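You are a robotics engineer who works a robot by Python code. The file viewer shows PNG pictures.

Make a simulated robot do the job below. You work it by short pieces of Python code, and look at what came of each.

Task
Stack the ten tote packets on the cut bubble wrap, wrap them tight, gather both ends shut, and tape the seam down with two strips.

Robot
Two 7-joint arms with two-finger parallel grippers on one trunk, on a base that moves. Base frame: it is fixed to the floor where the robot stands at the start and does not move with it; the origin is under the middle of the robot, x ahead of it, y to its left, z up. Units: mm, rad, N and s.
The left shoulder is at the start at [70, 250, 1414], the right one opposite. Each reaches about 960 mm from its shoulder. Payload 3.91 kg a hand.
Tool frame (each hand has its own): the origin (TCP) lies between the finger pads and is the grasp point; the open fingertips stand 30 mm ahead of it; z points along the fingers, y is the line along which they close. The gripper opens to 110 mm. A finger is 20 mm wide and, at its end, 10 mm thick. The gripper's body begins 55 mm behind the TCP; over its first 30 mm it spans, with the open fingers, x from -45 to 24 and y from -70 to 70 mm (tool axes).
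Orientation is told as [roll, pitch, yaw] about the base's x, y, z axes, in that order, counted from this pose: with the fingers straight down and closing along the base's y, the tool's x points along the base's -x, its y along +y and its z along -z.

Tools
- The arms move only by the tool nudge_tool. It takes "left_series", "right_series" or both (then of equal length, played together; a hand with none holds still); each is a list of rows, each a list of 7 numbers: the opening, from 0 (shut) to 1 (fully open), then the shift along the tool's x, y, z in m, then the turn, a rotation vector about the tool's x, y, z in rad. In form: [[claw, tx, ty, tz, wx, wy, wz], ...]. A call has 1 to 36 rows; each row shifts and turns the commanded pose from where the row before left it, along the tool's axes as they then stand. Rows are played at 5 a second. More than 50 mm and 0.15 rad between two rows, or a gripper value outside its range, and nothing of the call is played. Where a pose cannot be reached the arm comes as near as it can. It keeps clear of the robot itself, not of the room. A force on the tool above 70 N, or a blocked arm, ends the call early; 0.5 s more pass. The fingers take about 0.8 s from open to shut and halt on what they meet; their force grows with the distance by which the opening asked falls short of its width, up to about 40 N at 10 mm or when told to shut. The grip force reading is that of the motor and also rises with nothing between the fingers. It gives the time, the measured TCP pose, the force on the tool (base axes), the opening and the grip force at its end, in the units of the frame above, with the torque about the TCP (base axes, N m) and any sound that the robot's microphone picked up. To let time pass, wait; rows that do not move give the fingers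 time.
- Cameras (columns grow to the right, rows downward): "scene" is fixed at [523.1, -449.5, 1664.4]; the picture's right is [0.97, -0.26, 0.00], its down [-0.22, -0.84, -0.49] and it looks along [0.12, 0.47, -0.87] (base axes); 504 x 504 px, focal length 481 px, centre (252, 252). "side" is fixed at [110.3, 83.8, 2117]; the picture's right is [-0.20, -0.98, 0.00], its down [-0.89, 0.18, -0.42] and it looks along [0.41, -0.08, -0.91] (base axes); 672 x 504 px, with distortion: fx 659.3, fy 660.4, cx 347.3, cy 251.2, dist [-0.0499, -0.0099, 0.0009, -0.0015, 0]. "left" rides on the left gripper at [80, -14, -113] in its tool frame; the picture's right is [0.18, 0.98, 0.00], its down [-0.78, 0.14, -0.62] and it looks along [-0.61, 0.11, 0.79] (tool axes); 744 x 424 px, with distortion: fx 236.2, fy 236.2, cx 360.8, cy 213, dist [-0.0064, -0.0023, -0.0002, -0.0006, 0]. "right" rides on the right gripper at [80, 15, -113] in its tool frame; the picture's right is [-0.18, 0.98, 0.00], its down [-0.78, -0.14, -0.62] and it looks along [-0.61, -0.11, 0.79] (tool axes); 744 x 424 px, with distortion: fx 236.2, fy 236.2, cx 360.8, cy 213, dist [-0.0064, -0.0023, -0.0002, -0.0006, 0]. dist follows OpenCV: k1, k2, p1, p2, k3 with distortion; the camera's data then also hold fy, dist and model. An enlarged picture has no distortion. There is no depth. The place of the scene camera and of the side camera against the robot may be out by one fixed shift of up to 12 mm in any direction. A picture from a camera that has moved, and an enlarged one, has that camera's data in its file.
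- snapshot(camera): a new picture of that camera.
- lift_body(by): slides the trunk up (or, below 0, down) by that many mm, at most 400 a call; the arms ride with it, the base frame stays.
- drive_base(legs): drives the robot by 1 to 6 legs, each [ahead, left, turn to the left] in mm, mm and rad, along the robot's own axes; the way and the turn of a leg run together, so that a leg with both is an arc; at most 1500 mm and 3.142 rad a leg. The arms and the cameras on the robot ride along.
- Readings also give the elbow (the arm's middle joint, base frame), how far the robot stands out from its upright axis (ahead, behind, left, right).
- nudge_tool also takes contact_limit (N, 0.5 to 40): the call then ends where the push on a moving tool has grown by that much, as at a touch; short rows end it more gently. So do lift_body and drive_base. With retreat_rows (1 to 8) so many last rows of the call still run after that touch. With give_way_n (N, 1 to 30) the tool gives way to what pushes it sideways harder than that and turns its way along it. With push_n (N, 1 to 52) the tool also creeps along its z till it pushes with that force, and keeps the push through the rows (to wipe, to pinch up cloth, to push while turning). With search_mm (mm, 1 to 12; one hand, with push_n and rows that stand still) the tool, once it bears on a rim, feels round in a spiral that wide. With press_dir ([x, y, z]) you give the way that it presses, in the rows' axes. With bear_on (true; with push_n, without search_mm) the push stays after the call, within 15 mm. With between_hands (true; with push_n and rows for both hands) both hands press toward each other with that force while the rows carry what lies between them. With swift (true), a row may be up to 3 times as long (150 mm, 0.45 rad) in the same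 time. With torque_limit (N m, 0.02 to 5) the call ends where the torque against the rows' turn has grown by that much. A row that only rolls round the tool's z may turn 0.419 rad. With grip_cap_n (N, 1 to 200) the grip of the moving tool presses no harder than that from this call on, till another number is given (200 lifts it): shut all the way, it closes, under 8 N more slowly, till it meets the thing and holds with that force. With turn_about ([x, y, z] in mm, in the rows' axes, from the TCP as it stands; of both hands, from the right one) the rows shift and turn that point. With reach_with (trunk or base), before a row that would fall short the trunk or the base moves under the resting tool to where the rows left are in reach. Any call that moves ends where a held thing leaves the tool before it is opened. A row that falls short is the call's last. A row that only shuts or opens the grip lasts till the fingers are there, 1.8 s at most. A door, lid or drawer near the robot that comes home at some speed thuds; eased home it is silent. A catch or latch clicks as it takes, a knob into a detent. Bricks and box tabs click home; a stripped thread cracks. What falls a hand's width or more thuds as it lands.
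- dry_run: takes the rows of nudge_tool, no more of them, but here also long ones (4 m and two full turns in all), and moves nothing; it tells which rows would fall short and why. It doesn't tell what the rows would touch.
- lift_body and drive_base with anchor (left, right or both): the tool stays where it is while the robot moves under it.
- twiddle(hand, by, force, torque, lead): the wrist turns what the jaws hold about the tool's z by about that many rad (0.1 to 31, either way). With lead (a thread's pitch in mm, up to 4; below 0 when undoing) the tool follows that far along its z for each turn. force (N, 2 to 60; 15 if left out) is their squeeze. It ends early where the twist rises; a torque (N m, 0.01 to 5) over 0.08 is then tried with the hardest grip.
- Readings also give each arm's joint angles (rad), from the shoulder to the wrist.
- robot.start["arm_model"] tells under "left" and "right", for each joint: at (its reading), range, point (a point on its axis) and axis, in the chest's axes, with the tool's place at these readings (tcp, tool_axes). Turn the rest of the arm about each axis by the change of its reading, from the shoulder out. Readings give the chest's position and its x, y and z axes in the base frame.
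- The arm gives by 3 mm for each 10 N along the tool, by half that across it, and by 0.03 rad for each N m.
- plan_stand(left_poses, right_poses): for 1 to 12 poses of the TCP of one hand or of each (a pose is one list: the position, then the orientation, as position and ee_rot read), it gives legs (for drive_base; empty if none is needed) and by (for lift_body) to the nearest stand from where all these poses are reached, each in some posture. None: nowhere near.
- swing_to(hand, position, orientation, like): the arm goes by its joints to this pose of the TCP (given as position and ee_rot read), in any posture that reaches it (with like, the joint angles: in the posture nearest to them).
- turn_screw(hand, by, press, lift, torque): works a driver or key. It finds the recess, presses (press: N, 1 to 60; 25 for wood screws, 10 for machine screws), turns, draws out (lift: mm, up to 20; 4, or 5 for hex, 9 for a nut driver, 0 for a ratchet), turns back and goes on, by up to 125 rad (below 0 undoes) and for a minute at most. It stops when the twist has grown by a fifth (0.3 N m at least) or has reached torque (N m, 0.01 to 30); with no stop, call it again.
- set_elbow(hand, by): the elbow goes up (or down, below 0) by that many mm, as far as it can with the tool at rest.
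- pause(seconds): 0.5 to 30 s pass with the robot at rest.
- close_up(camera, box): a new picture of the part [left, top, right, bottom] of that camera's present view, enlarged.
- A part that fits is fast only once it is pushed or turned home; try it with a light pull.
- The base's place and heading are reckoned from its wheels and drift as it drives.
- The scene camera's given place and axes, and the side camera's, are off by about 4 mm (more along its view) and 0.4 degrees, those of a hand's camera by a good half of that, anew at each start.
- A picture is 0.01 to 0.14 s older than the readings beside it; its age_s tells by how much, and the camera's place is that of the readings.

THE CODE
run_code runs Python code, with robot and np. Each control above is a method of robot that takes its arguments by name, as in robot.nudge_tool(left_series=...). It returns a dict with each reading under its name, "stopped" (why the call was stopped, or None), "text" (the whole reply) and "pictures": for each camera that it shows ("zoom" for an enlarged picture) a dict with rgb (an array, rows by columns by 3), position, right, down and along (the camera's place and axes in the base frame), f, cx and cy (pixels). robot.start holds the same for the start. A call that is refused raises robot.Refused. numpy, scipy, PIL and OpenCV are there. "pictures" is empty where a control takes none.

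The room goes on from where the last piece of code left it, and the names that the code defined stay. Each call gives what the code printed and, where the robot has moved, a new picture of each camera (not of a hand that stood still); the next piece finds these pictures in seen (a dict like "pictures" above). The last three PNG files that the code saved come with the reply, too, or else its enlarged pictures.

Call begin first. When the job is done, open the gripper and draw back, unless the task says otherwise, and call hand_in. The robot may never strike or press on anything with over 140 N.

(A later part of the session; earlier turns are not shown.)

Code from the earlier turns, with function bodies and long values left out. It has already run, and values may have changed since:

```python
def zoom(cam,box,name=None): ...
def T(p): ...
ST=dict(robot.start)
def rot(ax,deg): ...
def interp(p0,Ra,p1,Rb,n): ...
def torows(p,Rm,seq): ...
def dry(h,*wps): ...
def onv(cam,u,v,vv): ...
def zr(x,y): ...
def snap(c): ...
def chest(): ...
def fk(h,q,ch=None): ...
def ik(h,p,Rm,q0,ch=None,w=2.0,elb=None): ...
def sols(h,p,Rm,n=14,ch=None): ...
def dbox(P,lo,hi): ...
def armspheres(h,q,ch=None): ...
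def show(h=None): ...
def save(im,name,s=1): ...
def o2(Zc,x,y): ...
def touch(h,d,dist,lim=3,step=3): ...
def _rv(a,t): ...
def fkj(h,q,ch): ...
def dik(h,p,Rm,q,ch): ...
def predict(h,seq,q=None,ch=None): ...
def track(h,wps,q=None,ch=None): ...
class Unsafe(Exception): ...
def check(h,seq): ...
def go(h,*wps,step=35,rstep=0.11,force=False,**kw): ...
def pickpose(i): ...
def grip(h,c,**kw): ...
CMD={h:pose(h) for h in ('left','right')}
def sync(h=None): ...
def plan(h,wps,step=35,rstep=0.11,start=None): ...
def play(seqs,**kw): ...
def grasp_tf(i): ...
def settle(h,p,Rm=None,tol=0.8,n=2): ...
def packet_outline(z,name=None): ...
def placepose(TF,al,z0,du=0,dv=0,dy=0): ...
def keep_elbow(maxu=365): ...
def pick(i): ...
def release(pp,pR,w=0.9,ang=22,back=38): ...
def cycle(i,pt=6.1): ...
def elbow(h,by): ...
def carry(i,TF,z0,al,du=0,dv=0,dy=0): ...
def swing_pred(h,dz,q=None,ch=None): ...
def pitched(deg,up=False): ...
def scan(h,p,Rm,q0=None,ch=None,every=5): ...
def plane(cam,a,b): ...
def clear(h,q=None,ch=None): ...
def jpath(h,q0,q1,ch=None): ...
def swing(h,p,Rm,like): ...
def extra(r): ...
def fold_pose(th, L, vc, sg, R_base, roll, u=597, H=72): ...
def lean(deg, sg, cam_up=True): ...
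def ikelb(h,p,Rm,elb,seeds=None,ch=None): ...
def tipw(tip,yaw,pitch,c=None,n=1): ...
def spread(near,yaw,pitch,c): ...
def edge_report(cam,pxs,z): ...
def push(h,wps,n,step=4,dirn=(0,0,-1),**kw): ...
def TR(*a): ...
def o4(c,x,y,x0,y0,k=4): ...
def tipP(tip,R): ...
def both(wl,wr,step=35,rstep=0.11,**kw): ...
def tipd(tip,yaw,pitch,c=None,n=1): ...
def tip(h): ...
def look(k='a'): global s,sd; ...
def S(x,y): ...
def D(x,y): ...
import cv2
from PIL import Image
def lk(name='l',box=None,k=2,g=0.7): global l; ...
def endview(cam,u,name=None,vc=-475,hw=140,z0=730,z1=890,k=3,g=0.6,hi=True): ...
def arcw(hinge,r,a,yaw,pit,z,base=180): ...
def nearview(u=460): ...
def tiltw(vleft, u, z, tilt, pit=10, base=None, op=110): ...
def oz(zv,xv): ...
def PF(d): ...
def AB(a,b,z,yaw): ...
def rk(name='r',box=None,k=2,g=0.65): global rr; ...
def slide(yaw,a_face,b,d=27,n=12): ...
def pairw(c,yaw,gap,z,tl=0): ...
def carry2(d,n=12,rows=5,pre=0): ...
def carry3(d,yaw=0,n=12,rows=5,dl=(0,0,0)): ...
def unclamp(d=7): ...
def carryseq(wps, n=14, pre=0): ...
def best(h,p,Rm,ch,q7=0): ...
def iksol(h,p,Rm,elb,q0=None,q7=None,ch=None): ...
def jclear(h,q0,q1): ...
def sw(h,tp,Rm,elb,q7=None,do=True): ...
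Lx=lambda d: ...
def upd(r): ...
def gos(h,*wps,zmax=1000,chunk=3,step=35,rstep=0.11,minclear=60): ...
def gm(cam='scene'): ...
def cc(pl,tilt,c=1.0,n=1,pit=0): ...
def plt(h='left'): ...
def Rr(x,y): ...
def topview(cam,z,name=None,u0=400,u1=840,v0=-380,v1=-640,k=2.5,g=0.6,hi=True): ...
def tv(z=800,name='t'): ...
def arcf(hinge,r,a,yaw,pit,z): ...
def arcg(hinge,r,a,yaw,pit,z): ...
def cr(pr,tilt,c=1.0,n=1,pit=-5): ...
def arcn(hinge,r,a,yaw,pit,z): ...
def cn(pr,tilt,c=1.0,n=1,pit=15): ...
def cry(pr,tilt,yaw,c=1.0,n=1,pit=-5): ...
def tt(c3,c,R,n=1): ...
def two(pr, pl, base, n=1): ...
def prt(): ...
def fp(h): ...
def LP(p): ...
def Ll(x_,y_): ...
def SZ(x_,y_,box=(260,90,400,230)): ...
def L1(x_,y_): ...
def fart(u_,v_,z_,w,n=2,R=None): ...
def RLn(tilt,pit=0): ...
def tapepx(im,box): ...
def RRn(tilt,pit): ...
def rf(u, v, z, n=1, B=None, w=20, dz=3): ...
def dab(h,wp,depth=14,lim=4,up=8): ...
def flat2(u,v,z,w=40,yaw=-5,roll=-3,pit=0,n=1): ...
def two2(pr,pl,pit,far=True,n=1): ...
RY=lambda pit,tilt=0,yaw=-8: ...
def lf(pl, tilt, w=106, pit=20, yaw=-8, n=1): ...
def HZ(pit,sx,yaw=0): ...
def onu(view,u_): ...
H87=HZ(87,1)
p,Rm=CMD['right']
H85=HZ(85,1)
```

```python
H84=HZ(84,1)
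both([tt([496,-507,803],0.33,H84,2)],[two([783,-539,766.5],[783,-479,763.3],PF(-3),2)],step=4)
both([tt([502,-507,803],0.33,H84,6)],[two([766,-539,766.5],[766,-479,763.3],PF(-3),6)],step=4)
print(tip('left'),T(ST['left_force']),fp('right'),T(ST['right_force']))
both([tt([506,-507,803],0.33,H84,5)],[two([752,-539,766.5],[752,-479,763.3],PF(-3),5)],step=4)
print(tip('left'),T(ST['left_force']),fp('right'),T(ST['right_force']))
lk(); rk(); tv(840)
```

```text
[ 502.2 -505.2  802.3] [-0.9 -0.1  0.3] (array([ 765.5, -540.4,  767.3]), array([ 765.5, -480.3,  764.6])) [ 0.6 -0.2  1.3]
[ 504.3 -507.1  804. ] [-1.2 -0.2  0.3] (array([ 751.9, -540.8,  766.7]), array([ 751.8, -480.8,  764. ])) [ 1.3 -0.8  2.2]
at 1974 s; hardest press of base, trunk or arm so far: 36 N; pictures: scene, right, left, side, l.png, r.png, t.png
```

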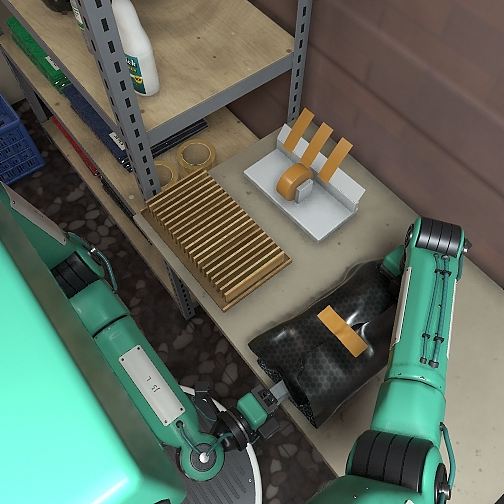

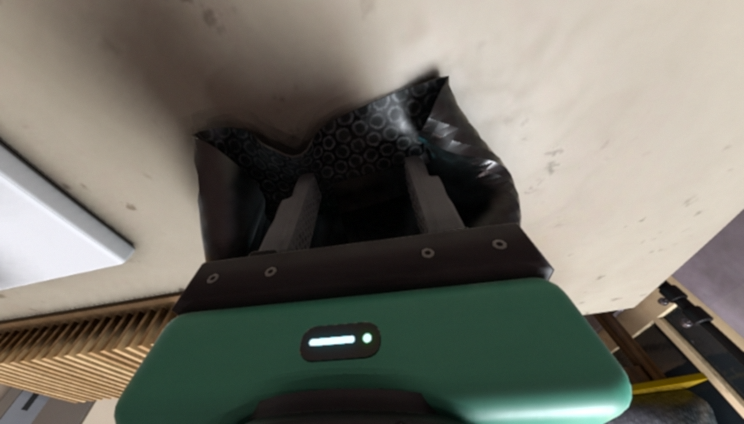

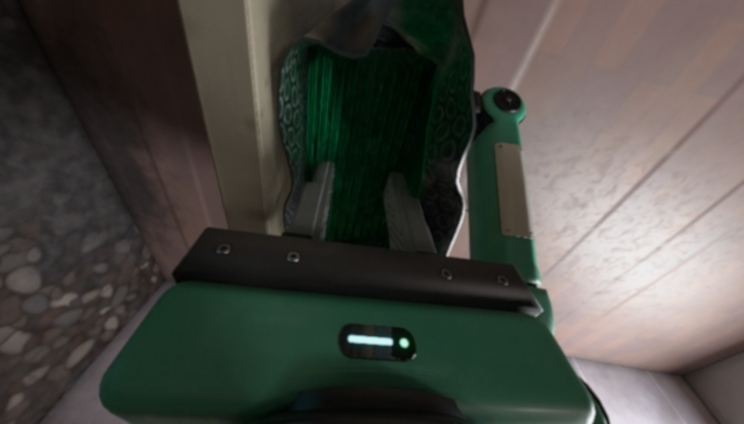

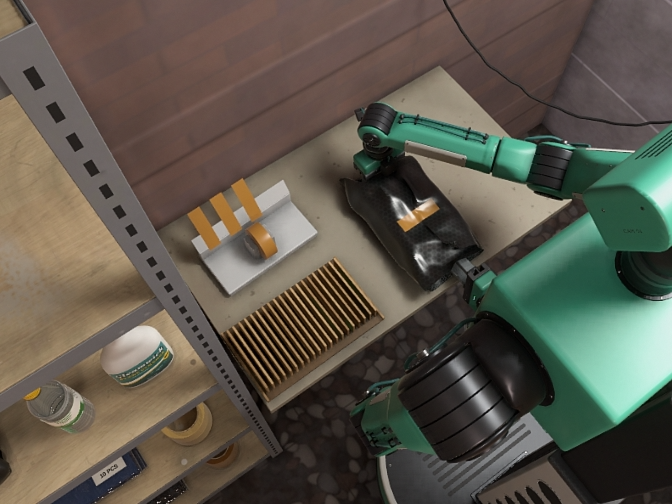

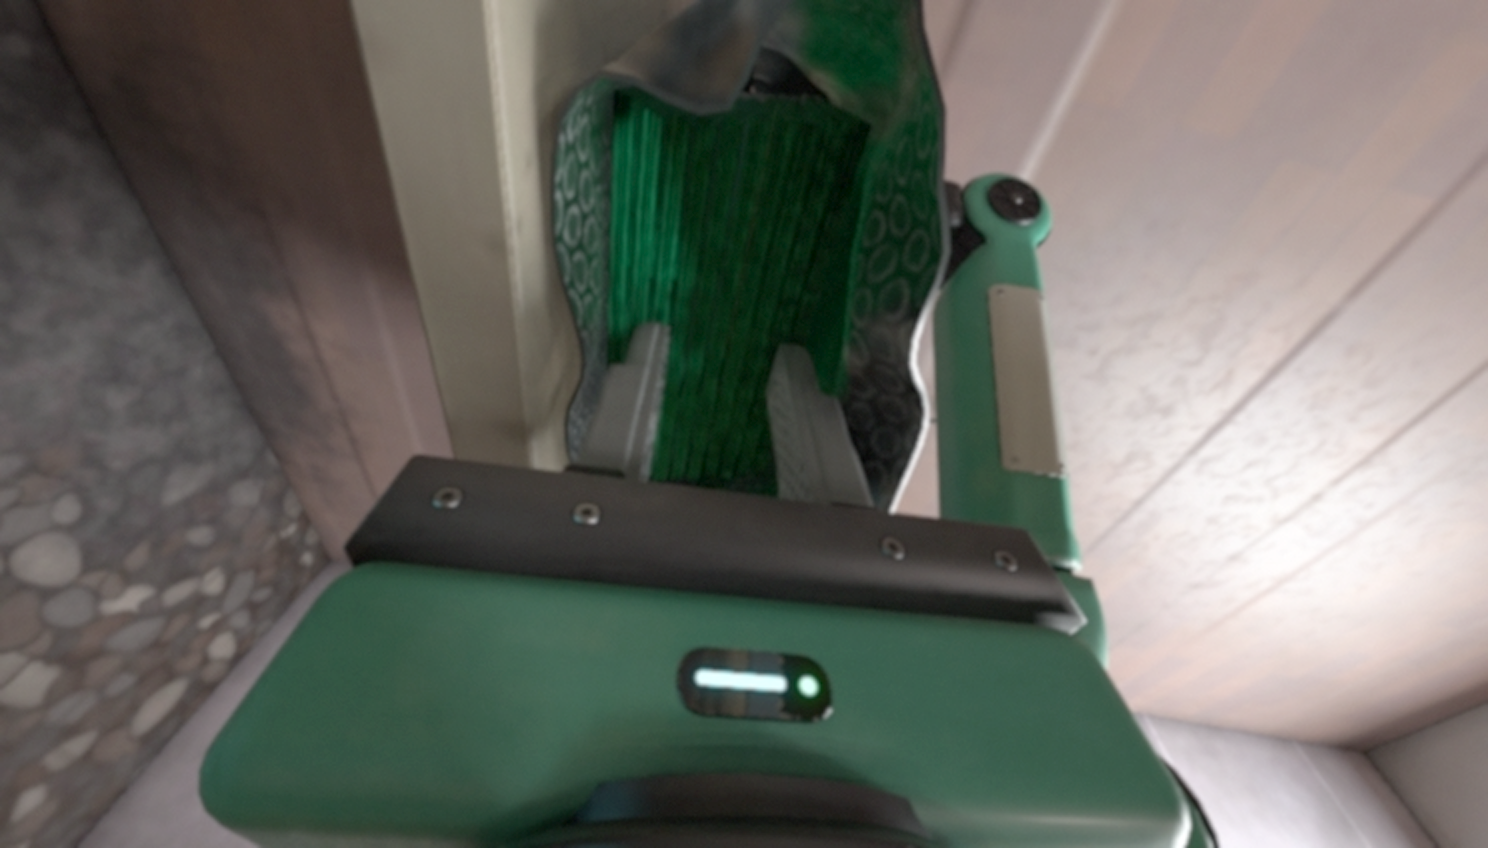

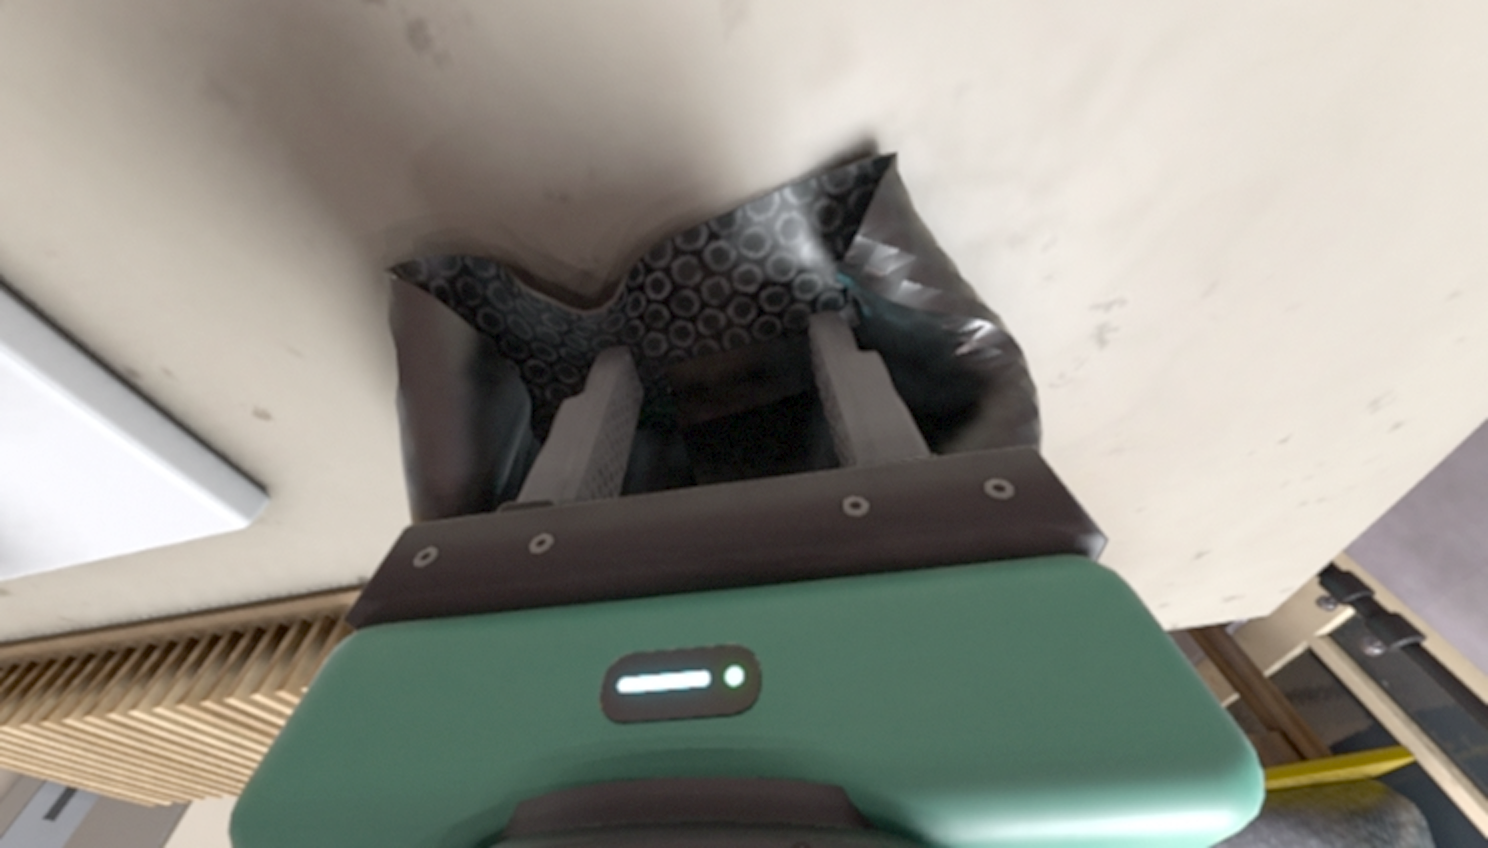

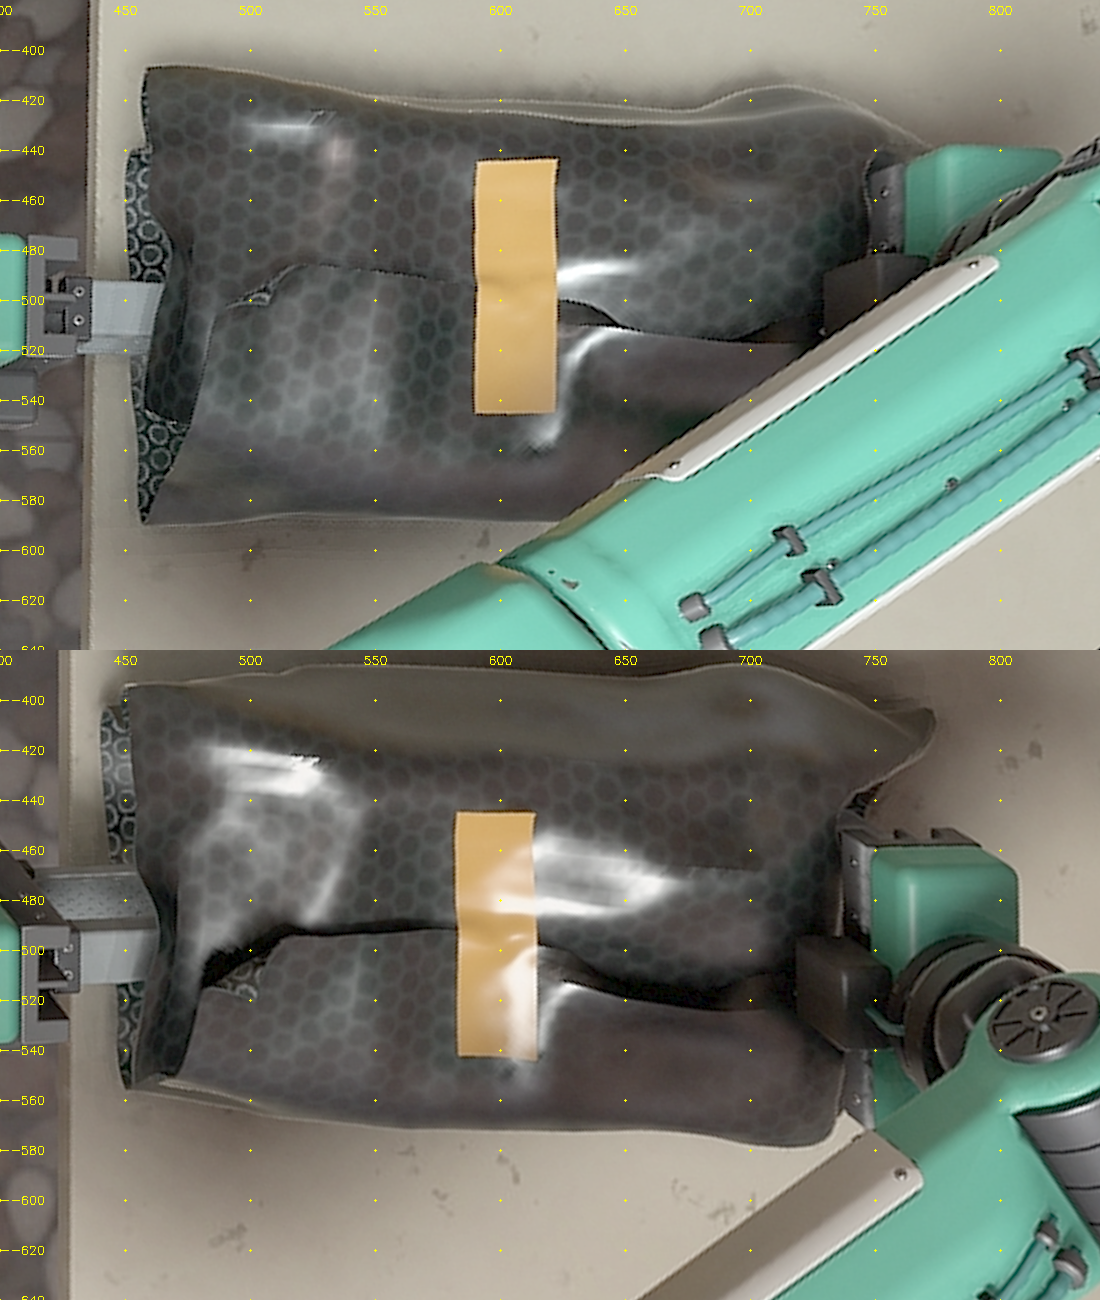

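```python
both([tt([503,-507,803],0.33,H84,2)],[two([752,-539,765.5],[752,-479,762.5],PF(-3),2)],step=4)
go('right',two([797,-539,765.8],[797,-479,762.8],PF(-1)),step=6)
print(fp('right'),T(ST['right_force']))
go('right',two([797,-539,778],[797,-479,778],PF(-1)),step=6)
show('right')
lk(); rk(); tv(840)
```

```text
(array([ 796.4, -539.8,  767. ]), array([ 796.4, -479.8,  764.3])) [-1.1 -0.8  5.9]
right p [ 798.1 -511.5  806.1] z [-0.02, -0.0, -1.0] y [0.0, -1.0, 0.0] w 60.1 g 0.0 F [ 0.6 -1.1  0.5] elb [ 478.2 -689.5 1052.7] q [0.75, 0.05, -0.76, 0.89, 0.53, -1.49, -2.62] {'table': 97, 'wall': 36}
at 1978 s; hardest press of base, trunk or arm so far: 36 N; pictures: scene, right, side, l.png, r.png, t.png
```

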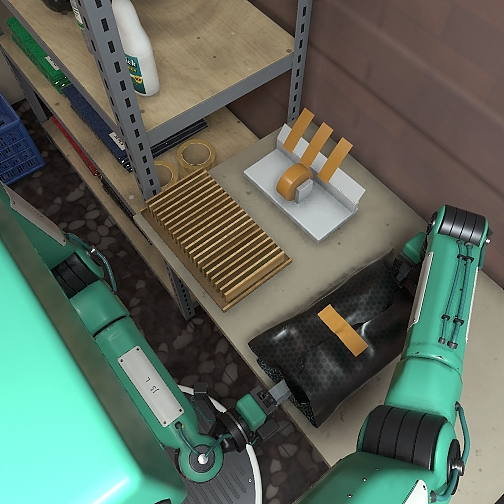

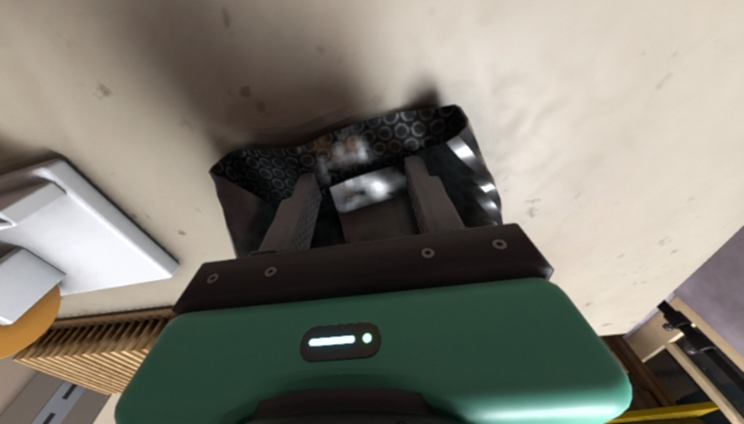

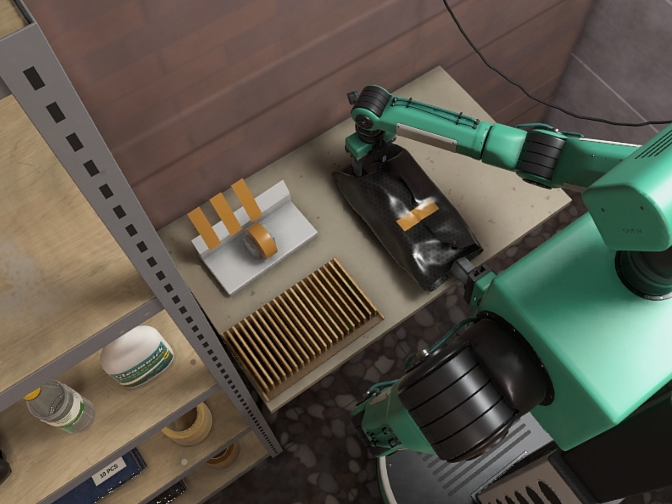

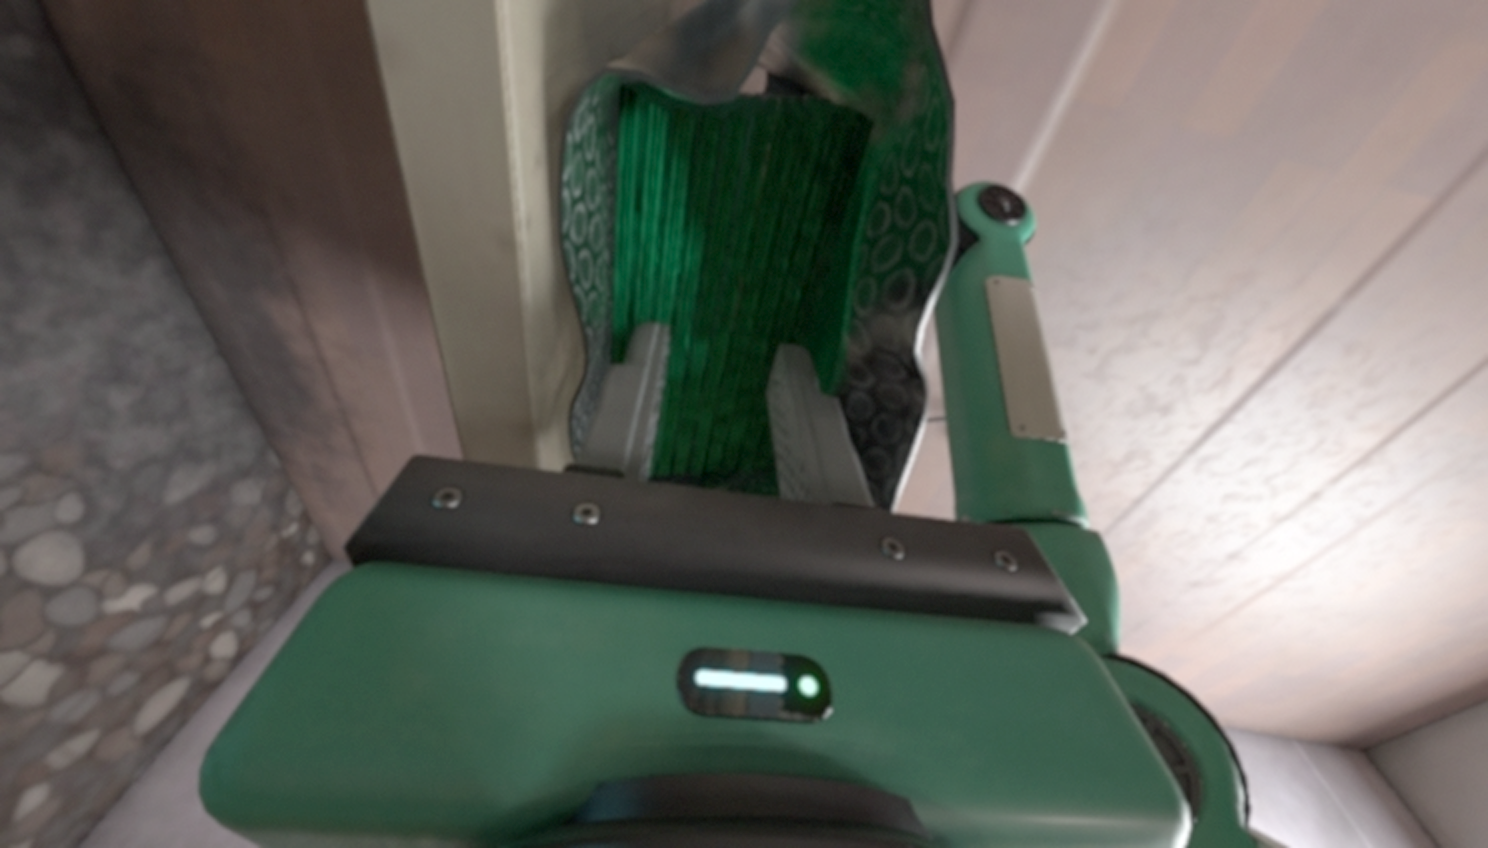

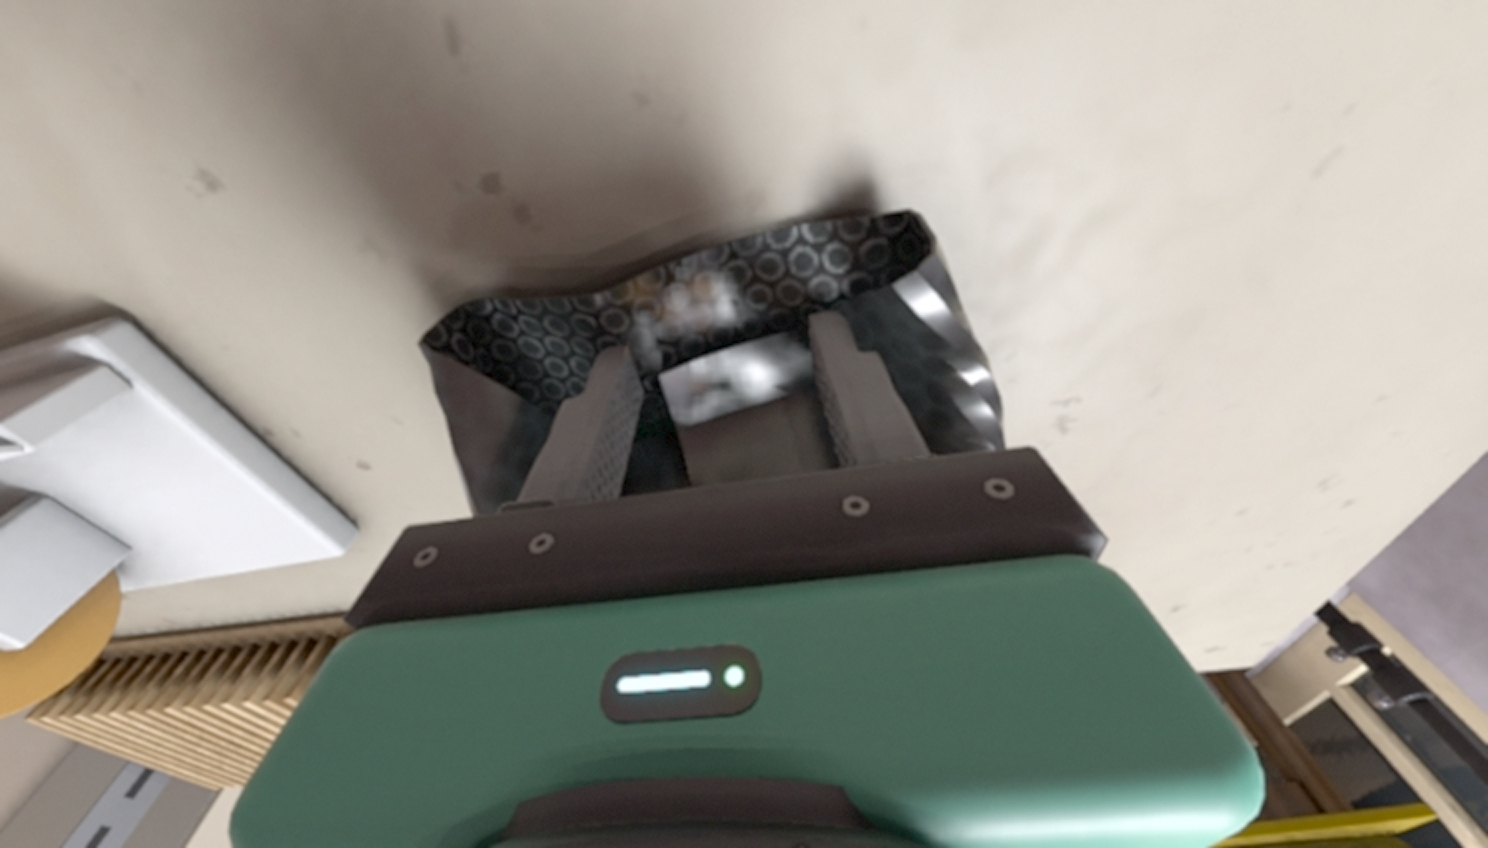

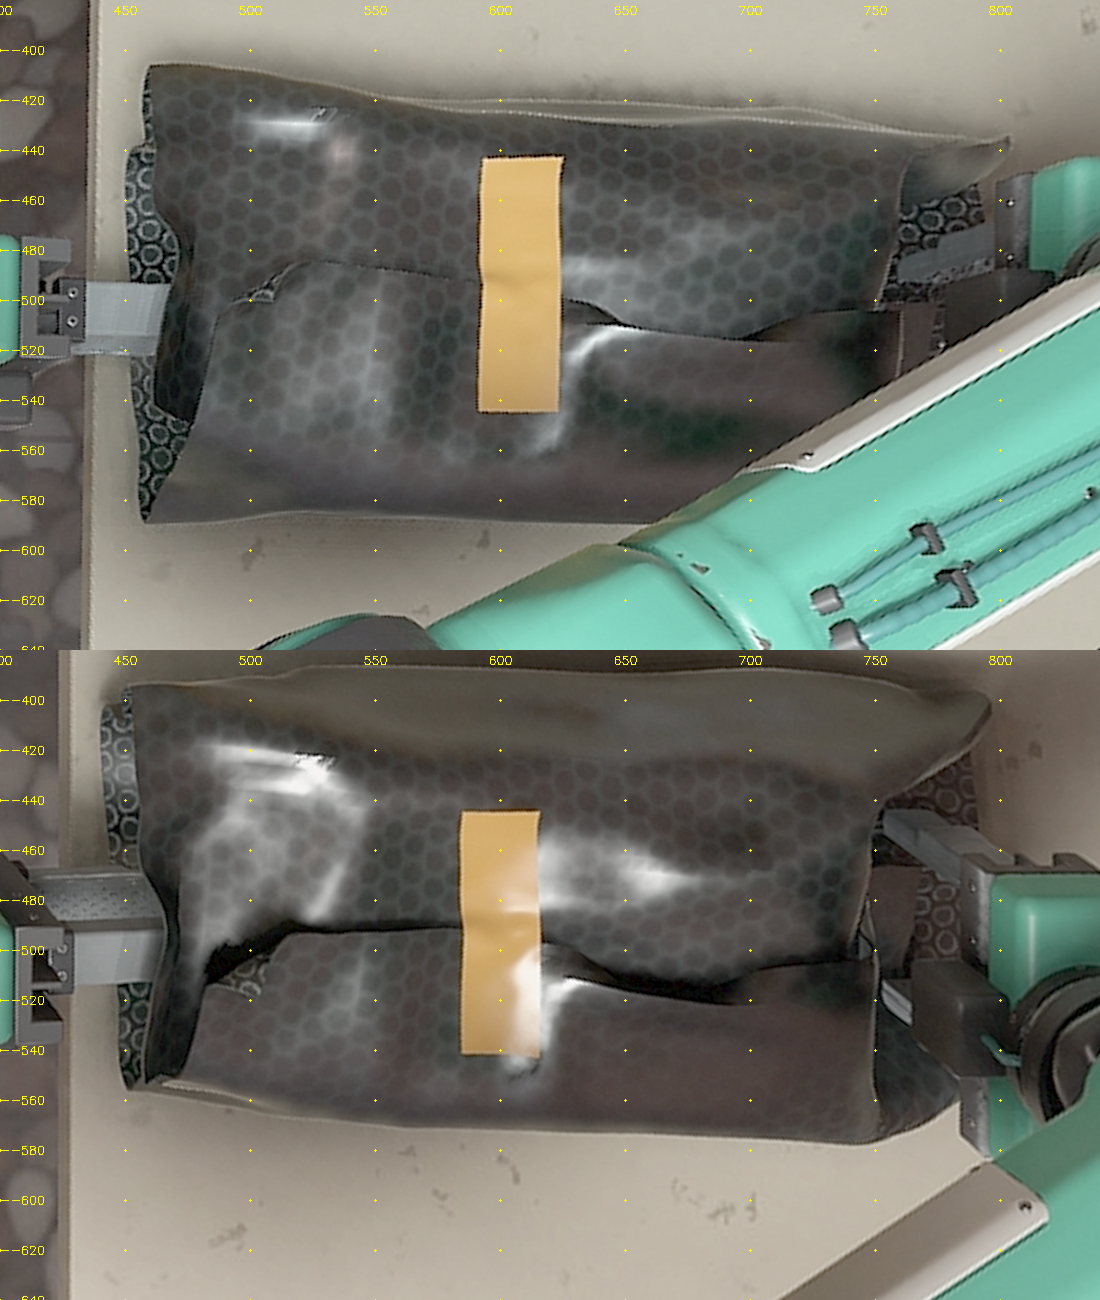

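```python
both([tt([486,-507,803],0.33,H84,3),tt([486,-507,806.5],0.42,H85,2)],[two([775,-539,779],[775,-479,779],PF(-2),5)],step=6)
go('right',two([775,-539,765.3],[775,-479,762.3],PF(-2)),step=4,contact_limit=9)
print(fp('right'),T(ST['right_force']))
for u_ in (503,514,525):
    r=go('left',tt([u_,-507,806.5],0.42,H85),step=4,contact_limit=8); print(tip('left'),T(ST['left_force']),T(ST['right_force']))
    if r['stopped']: break
lk(); rk(); tv(840)
```

```text
(array([ 774.6, -538.4,  767.2]), array([ 774.6, -478.2,  764.3])) [-0.5 -0.2  4.6]
[ 501.3 -507.6  804.6] [-0.9 -0.9 -0.1] [-0.1  0.3  5.8]
[ 514.1 -507.6  807.2] [-0.   0.2 -0.6] [-0.4  0.5  6.1]
[ 525.2 -505.9  806.8] [-1.8  1.1 -0.3] [-0.5  0.2  5.6]
at 1987 s; hardest press of base, trunk or arm so far: 36 N; pictures: scene, right, left, side, l.png, r.png, t.png
```

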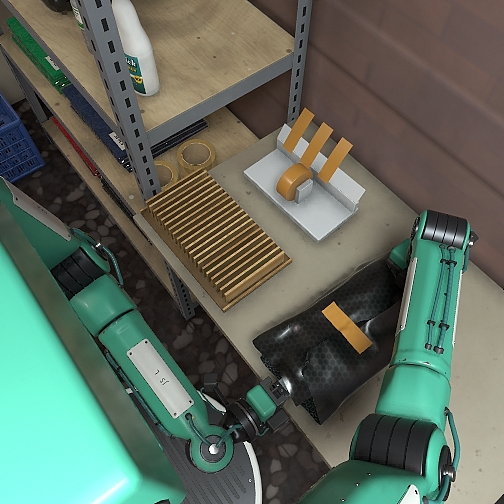

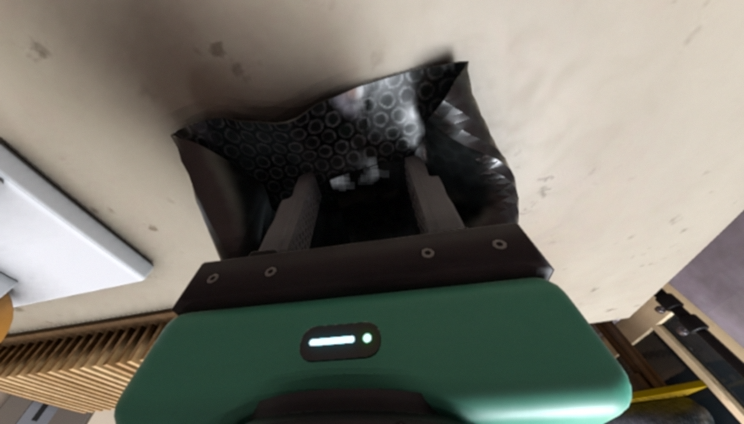

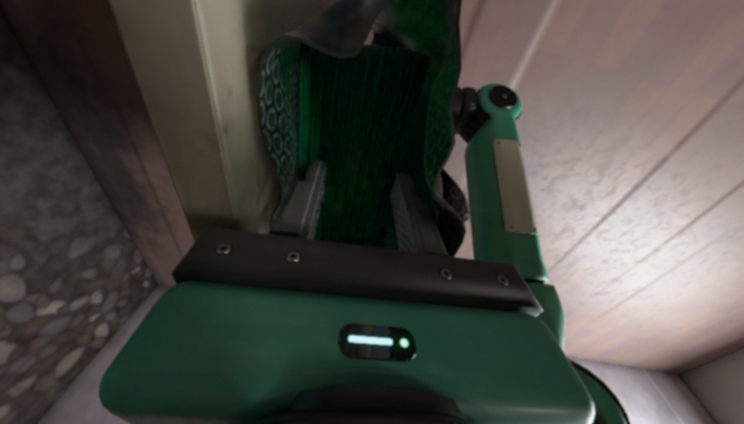

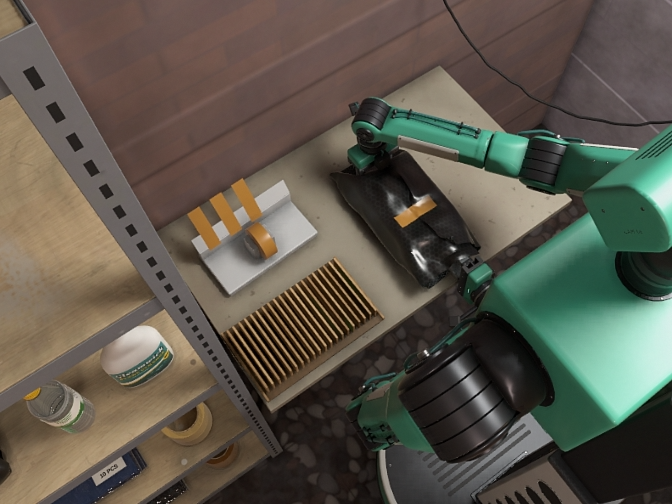

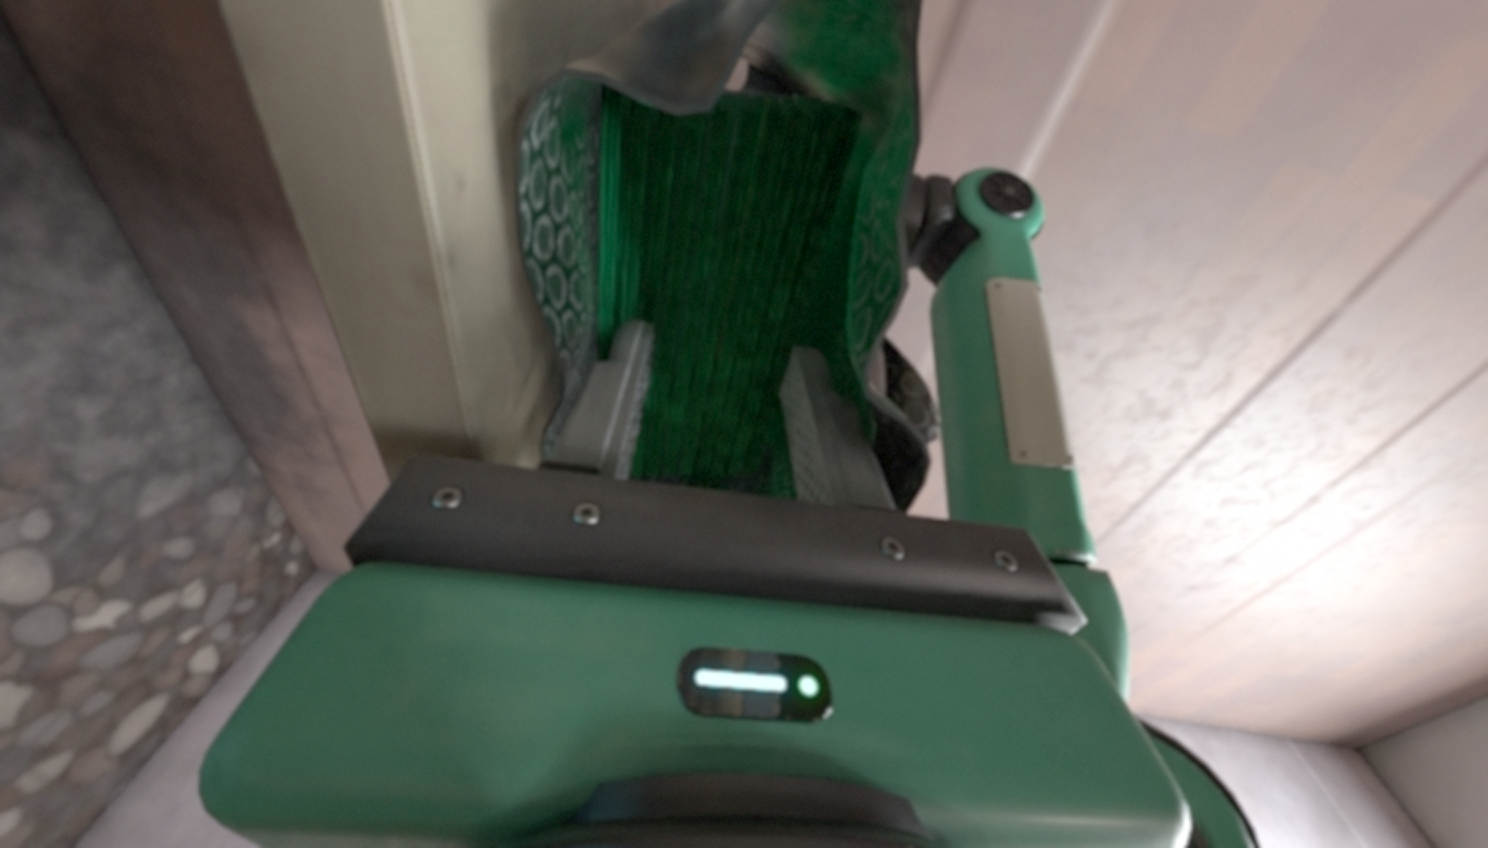

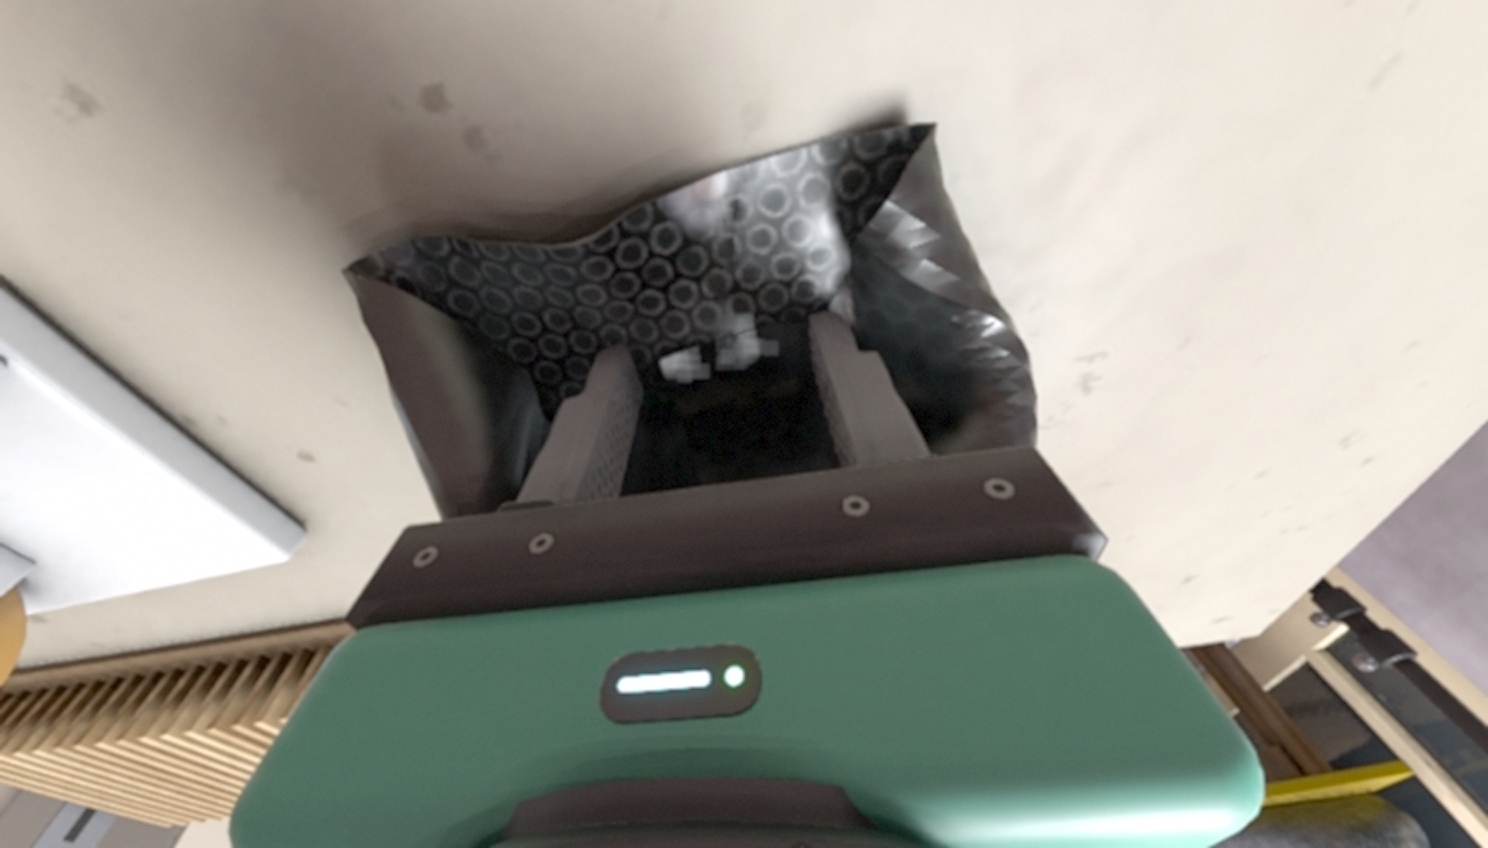

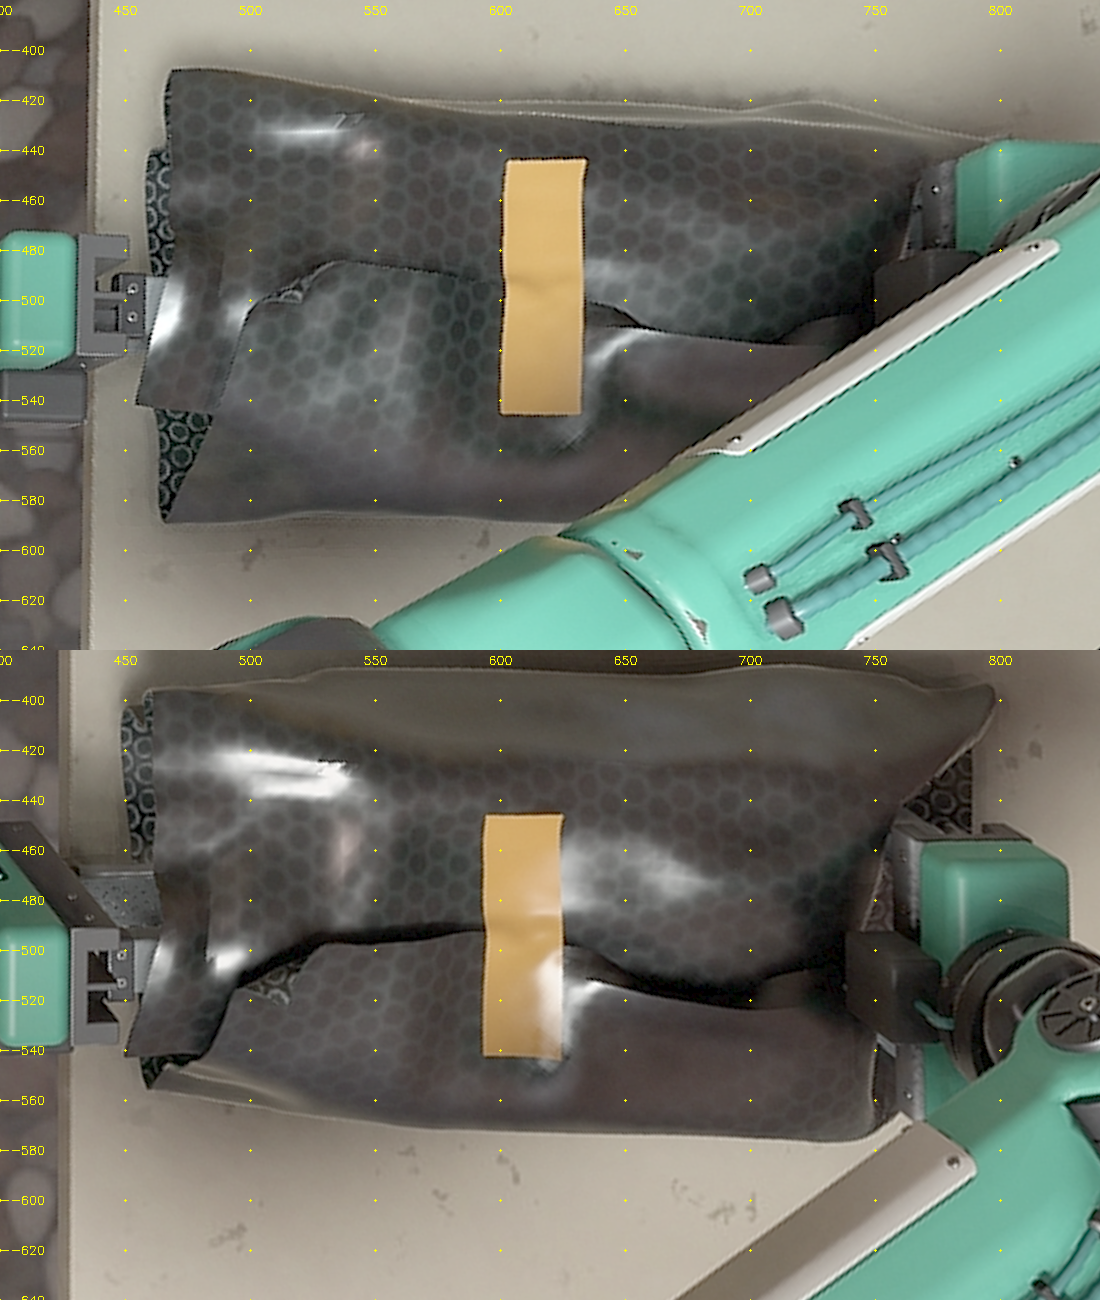

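```python
zz=zoom('left',[260,20,490,260])
im=zz['rgb'].astype(float)/255; im=np.clip(im*2.2,0,1)**0.6
im=np.rot90((im*255).astype(np.uint8),1)
Image.fromarray(cv2.resize(im,None,fx=2.5,fy=2.5,interpolation=cv2.INTER_CUBIC)).save('z.png'); print(im.shape)
for nm,px in (('bl',(603,95)),('bm',(598,300)),('tl',(860,115)),('t2',(848,180)),('t3',(850,350)),('t4',(815,300))):
    print(nm,[onu(Ll(*px),u_) for u_ in (500,515,526)])
```

```text
(744, 423, 3)
bl [[-436.0, 770.5], [-437.3, 766.1], [-438.3, 762.9]]
bm [[-482.1, 770.4], [-489.2, 766.0], [-494.5, 762.8]]
tl [[-429.5, 823.9], [-430.0, 826.3], [-430.4, 828.1]]
t2 [[-441.6, 825.5], [-443.6, 828.1], [-445.1, 830.0]]
t3 [[-481.4, 840.0], [-488.4, 844.4], [-493.6, 847.6]]
t4 [[-469.7, 826.6], [-475.3, 829.3], [-479.4, 831.3]]
at 1987 s; hardest press of base, trunk or arm so far: 36 N; pictures: z.png
```

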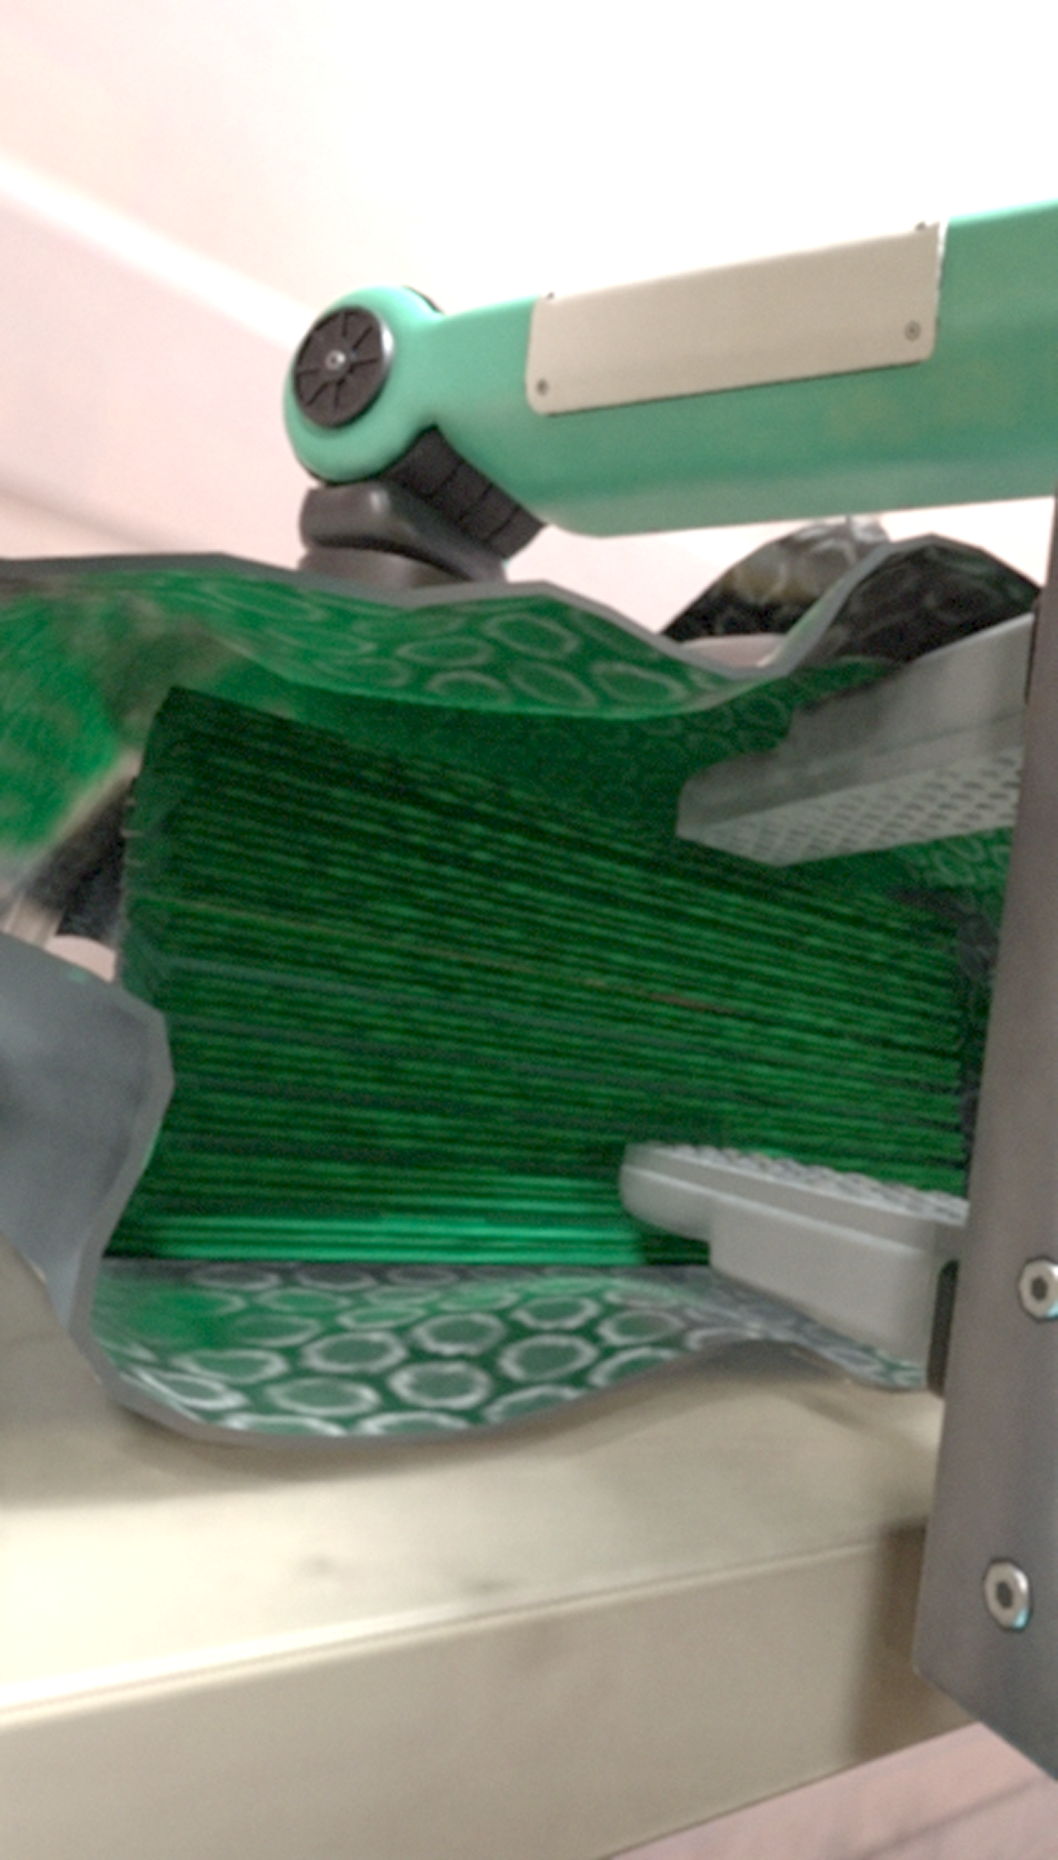

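```python
both([tt([521,-507,800],0.15,H87,3),tt([524,-507,800],0.15,H87,1)],[two([784,-539,765.8],[784,-479,762.8],PF(-2),4)],step=5)
print(tip('left'),T(ST['left_force']),fp('right'),T(ST['right_force']))
go('right',two([784,-539,775],[784,-479,775],PF(-2)),two([772,-539,775],[772,-479,775],PF(-2)),two([772,-539,765.8],[772,-479,762.8],PF(-2)),step=6)
tv(840,'t0')
go('right',two([748,-539,765.8],[748,-479,762.8],PF(-2)),step=4)
print(tip('left'),T(ST['left_force']),fp('right'),T(ST['right_force']))
rk(); tv(840)
```

```text
[ 524.7 -507.3  798.5] [ 0.1 -1.3  0.1] (array([ 783.3, -537.4,  768.3]), array([ 783.2, -477.6,  765.2])) [ 0.3 -0.3  4.6]
[ 524.6 -507.3  798.5] [-0.6  0.4 -0.4] (array([ 750.2, -537.9,  768.1]), array([ 750. , -478.1,  765. ])) [1.5 0.1 3.9]
at 1991 s; hardest press of base, trunk or arm so far: 36 N; pictures: scene, right, left, side, t0.png, r.png, t.png
```

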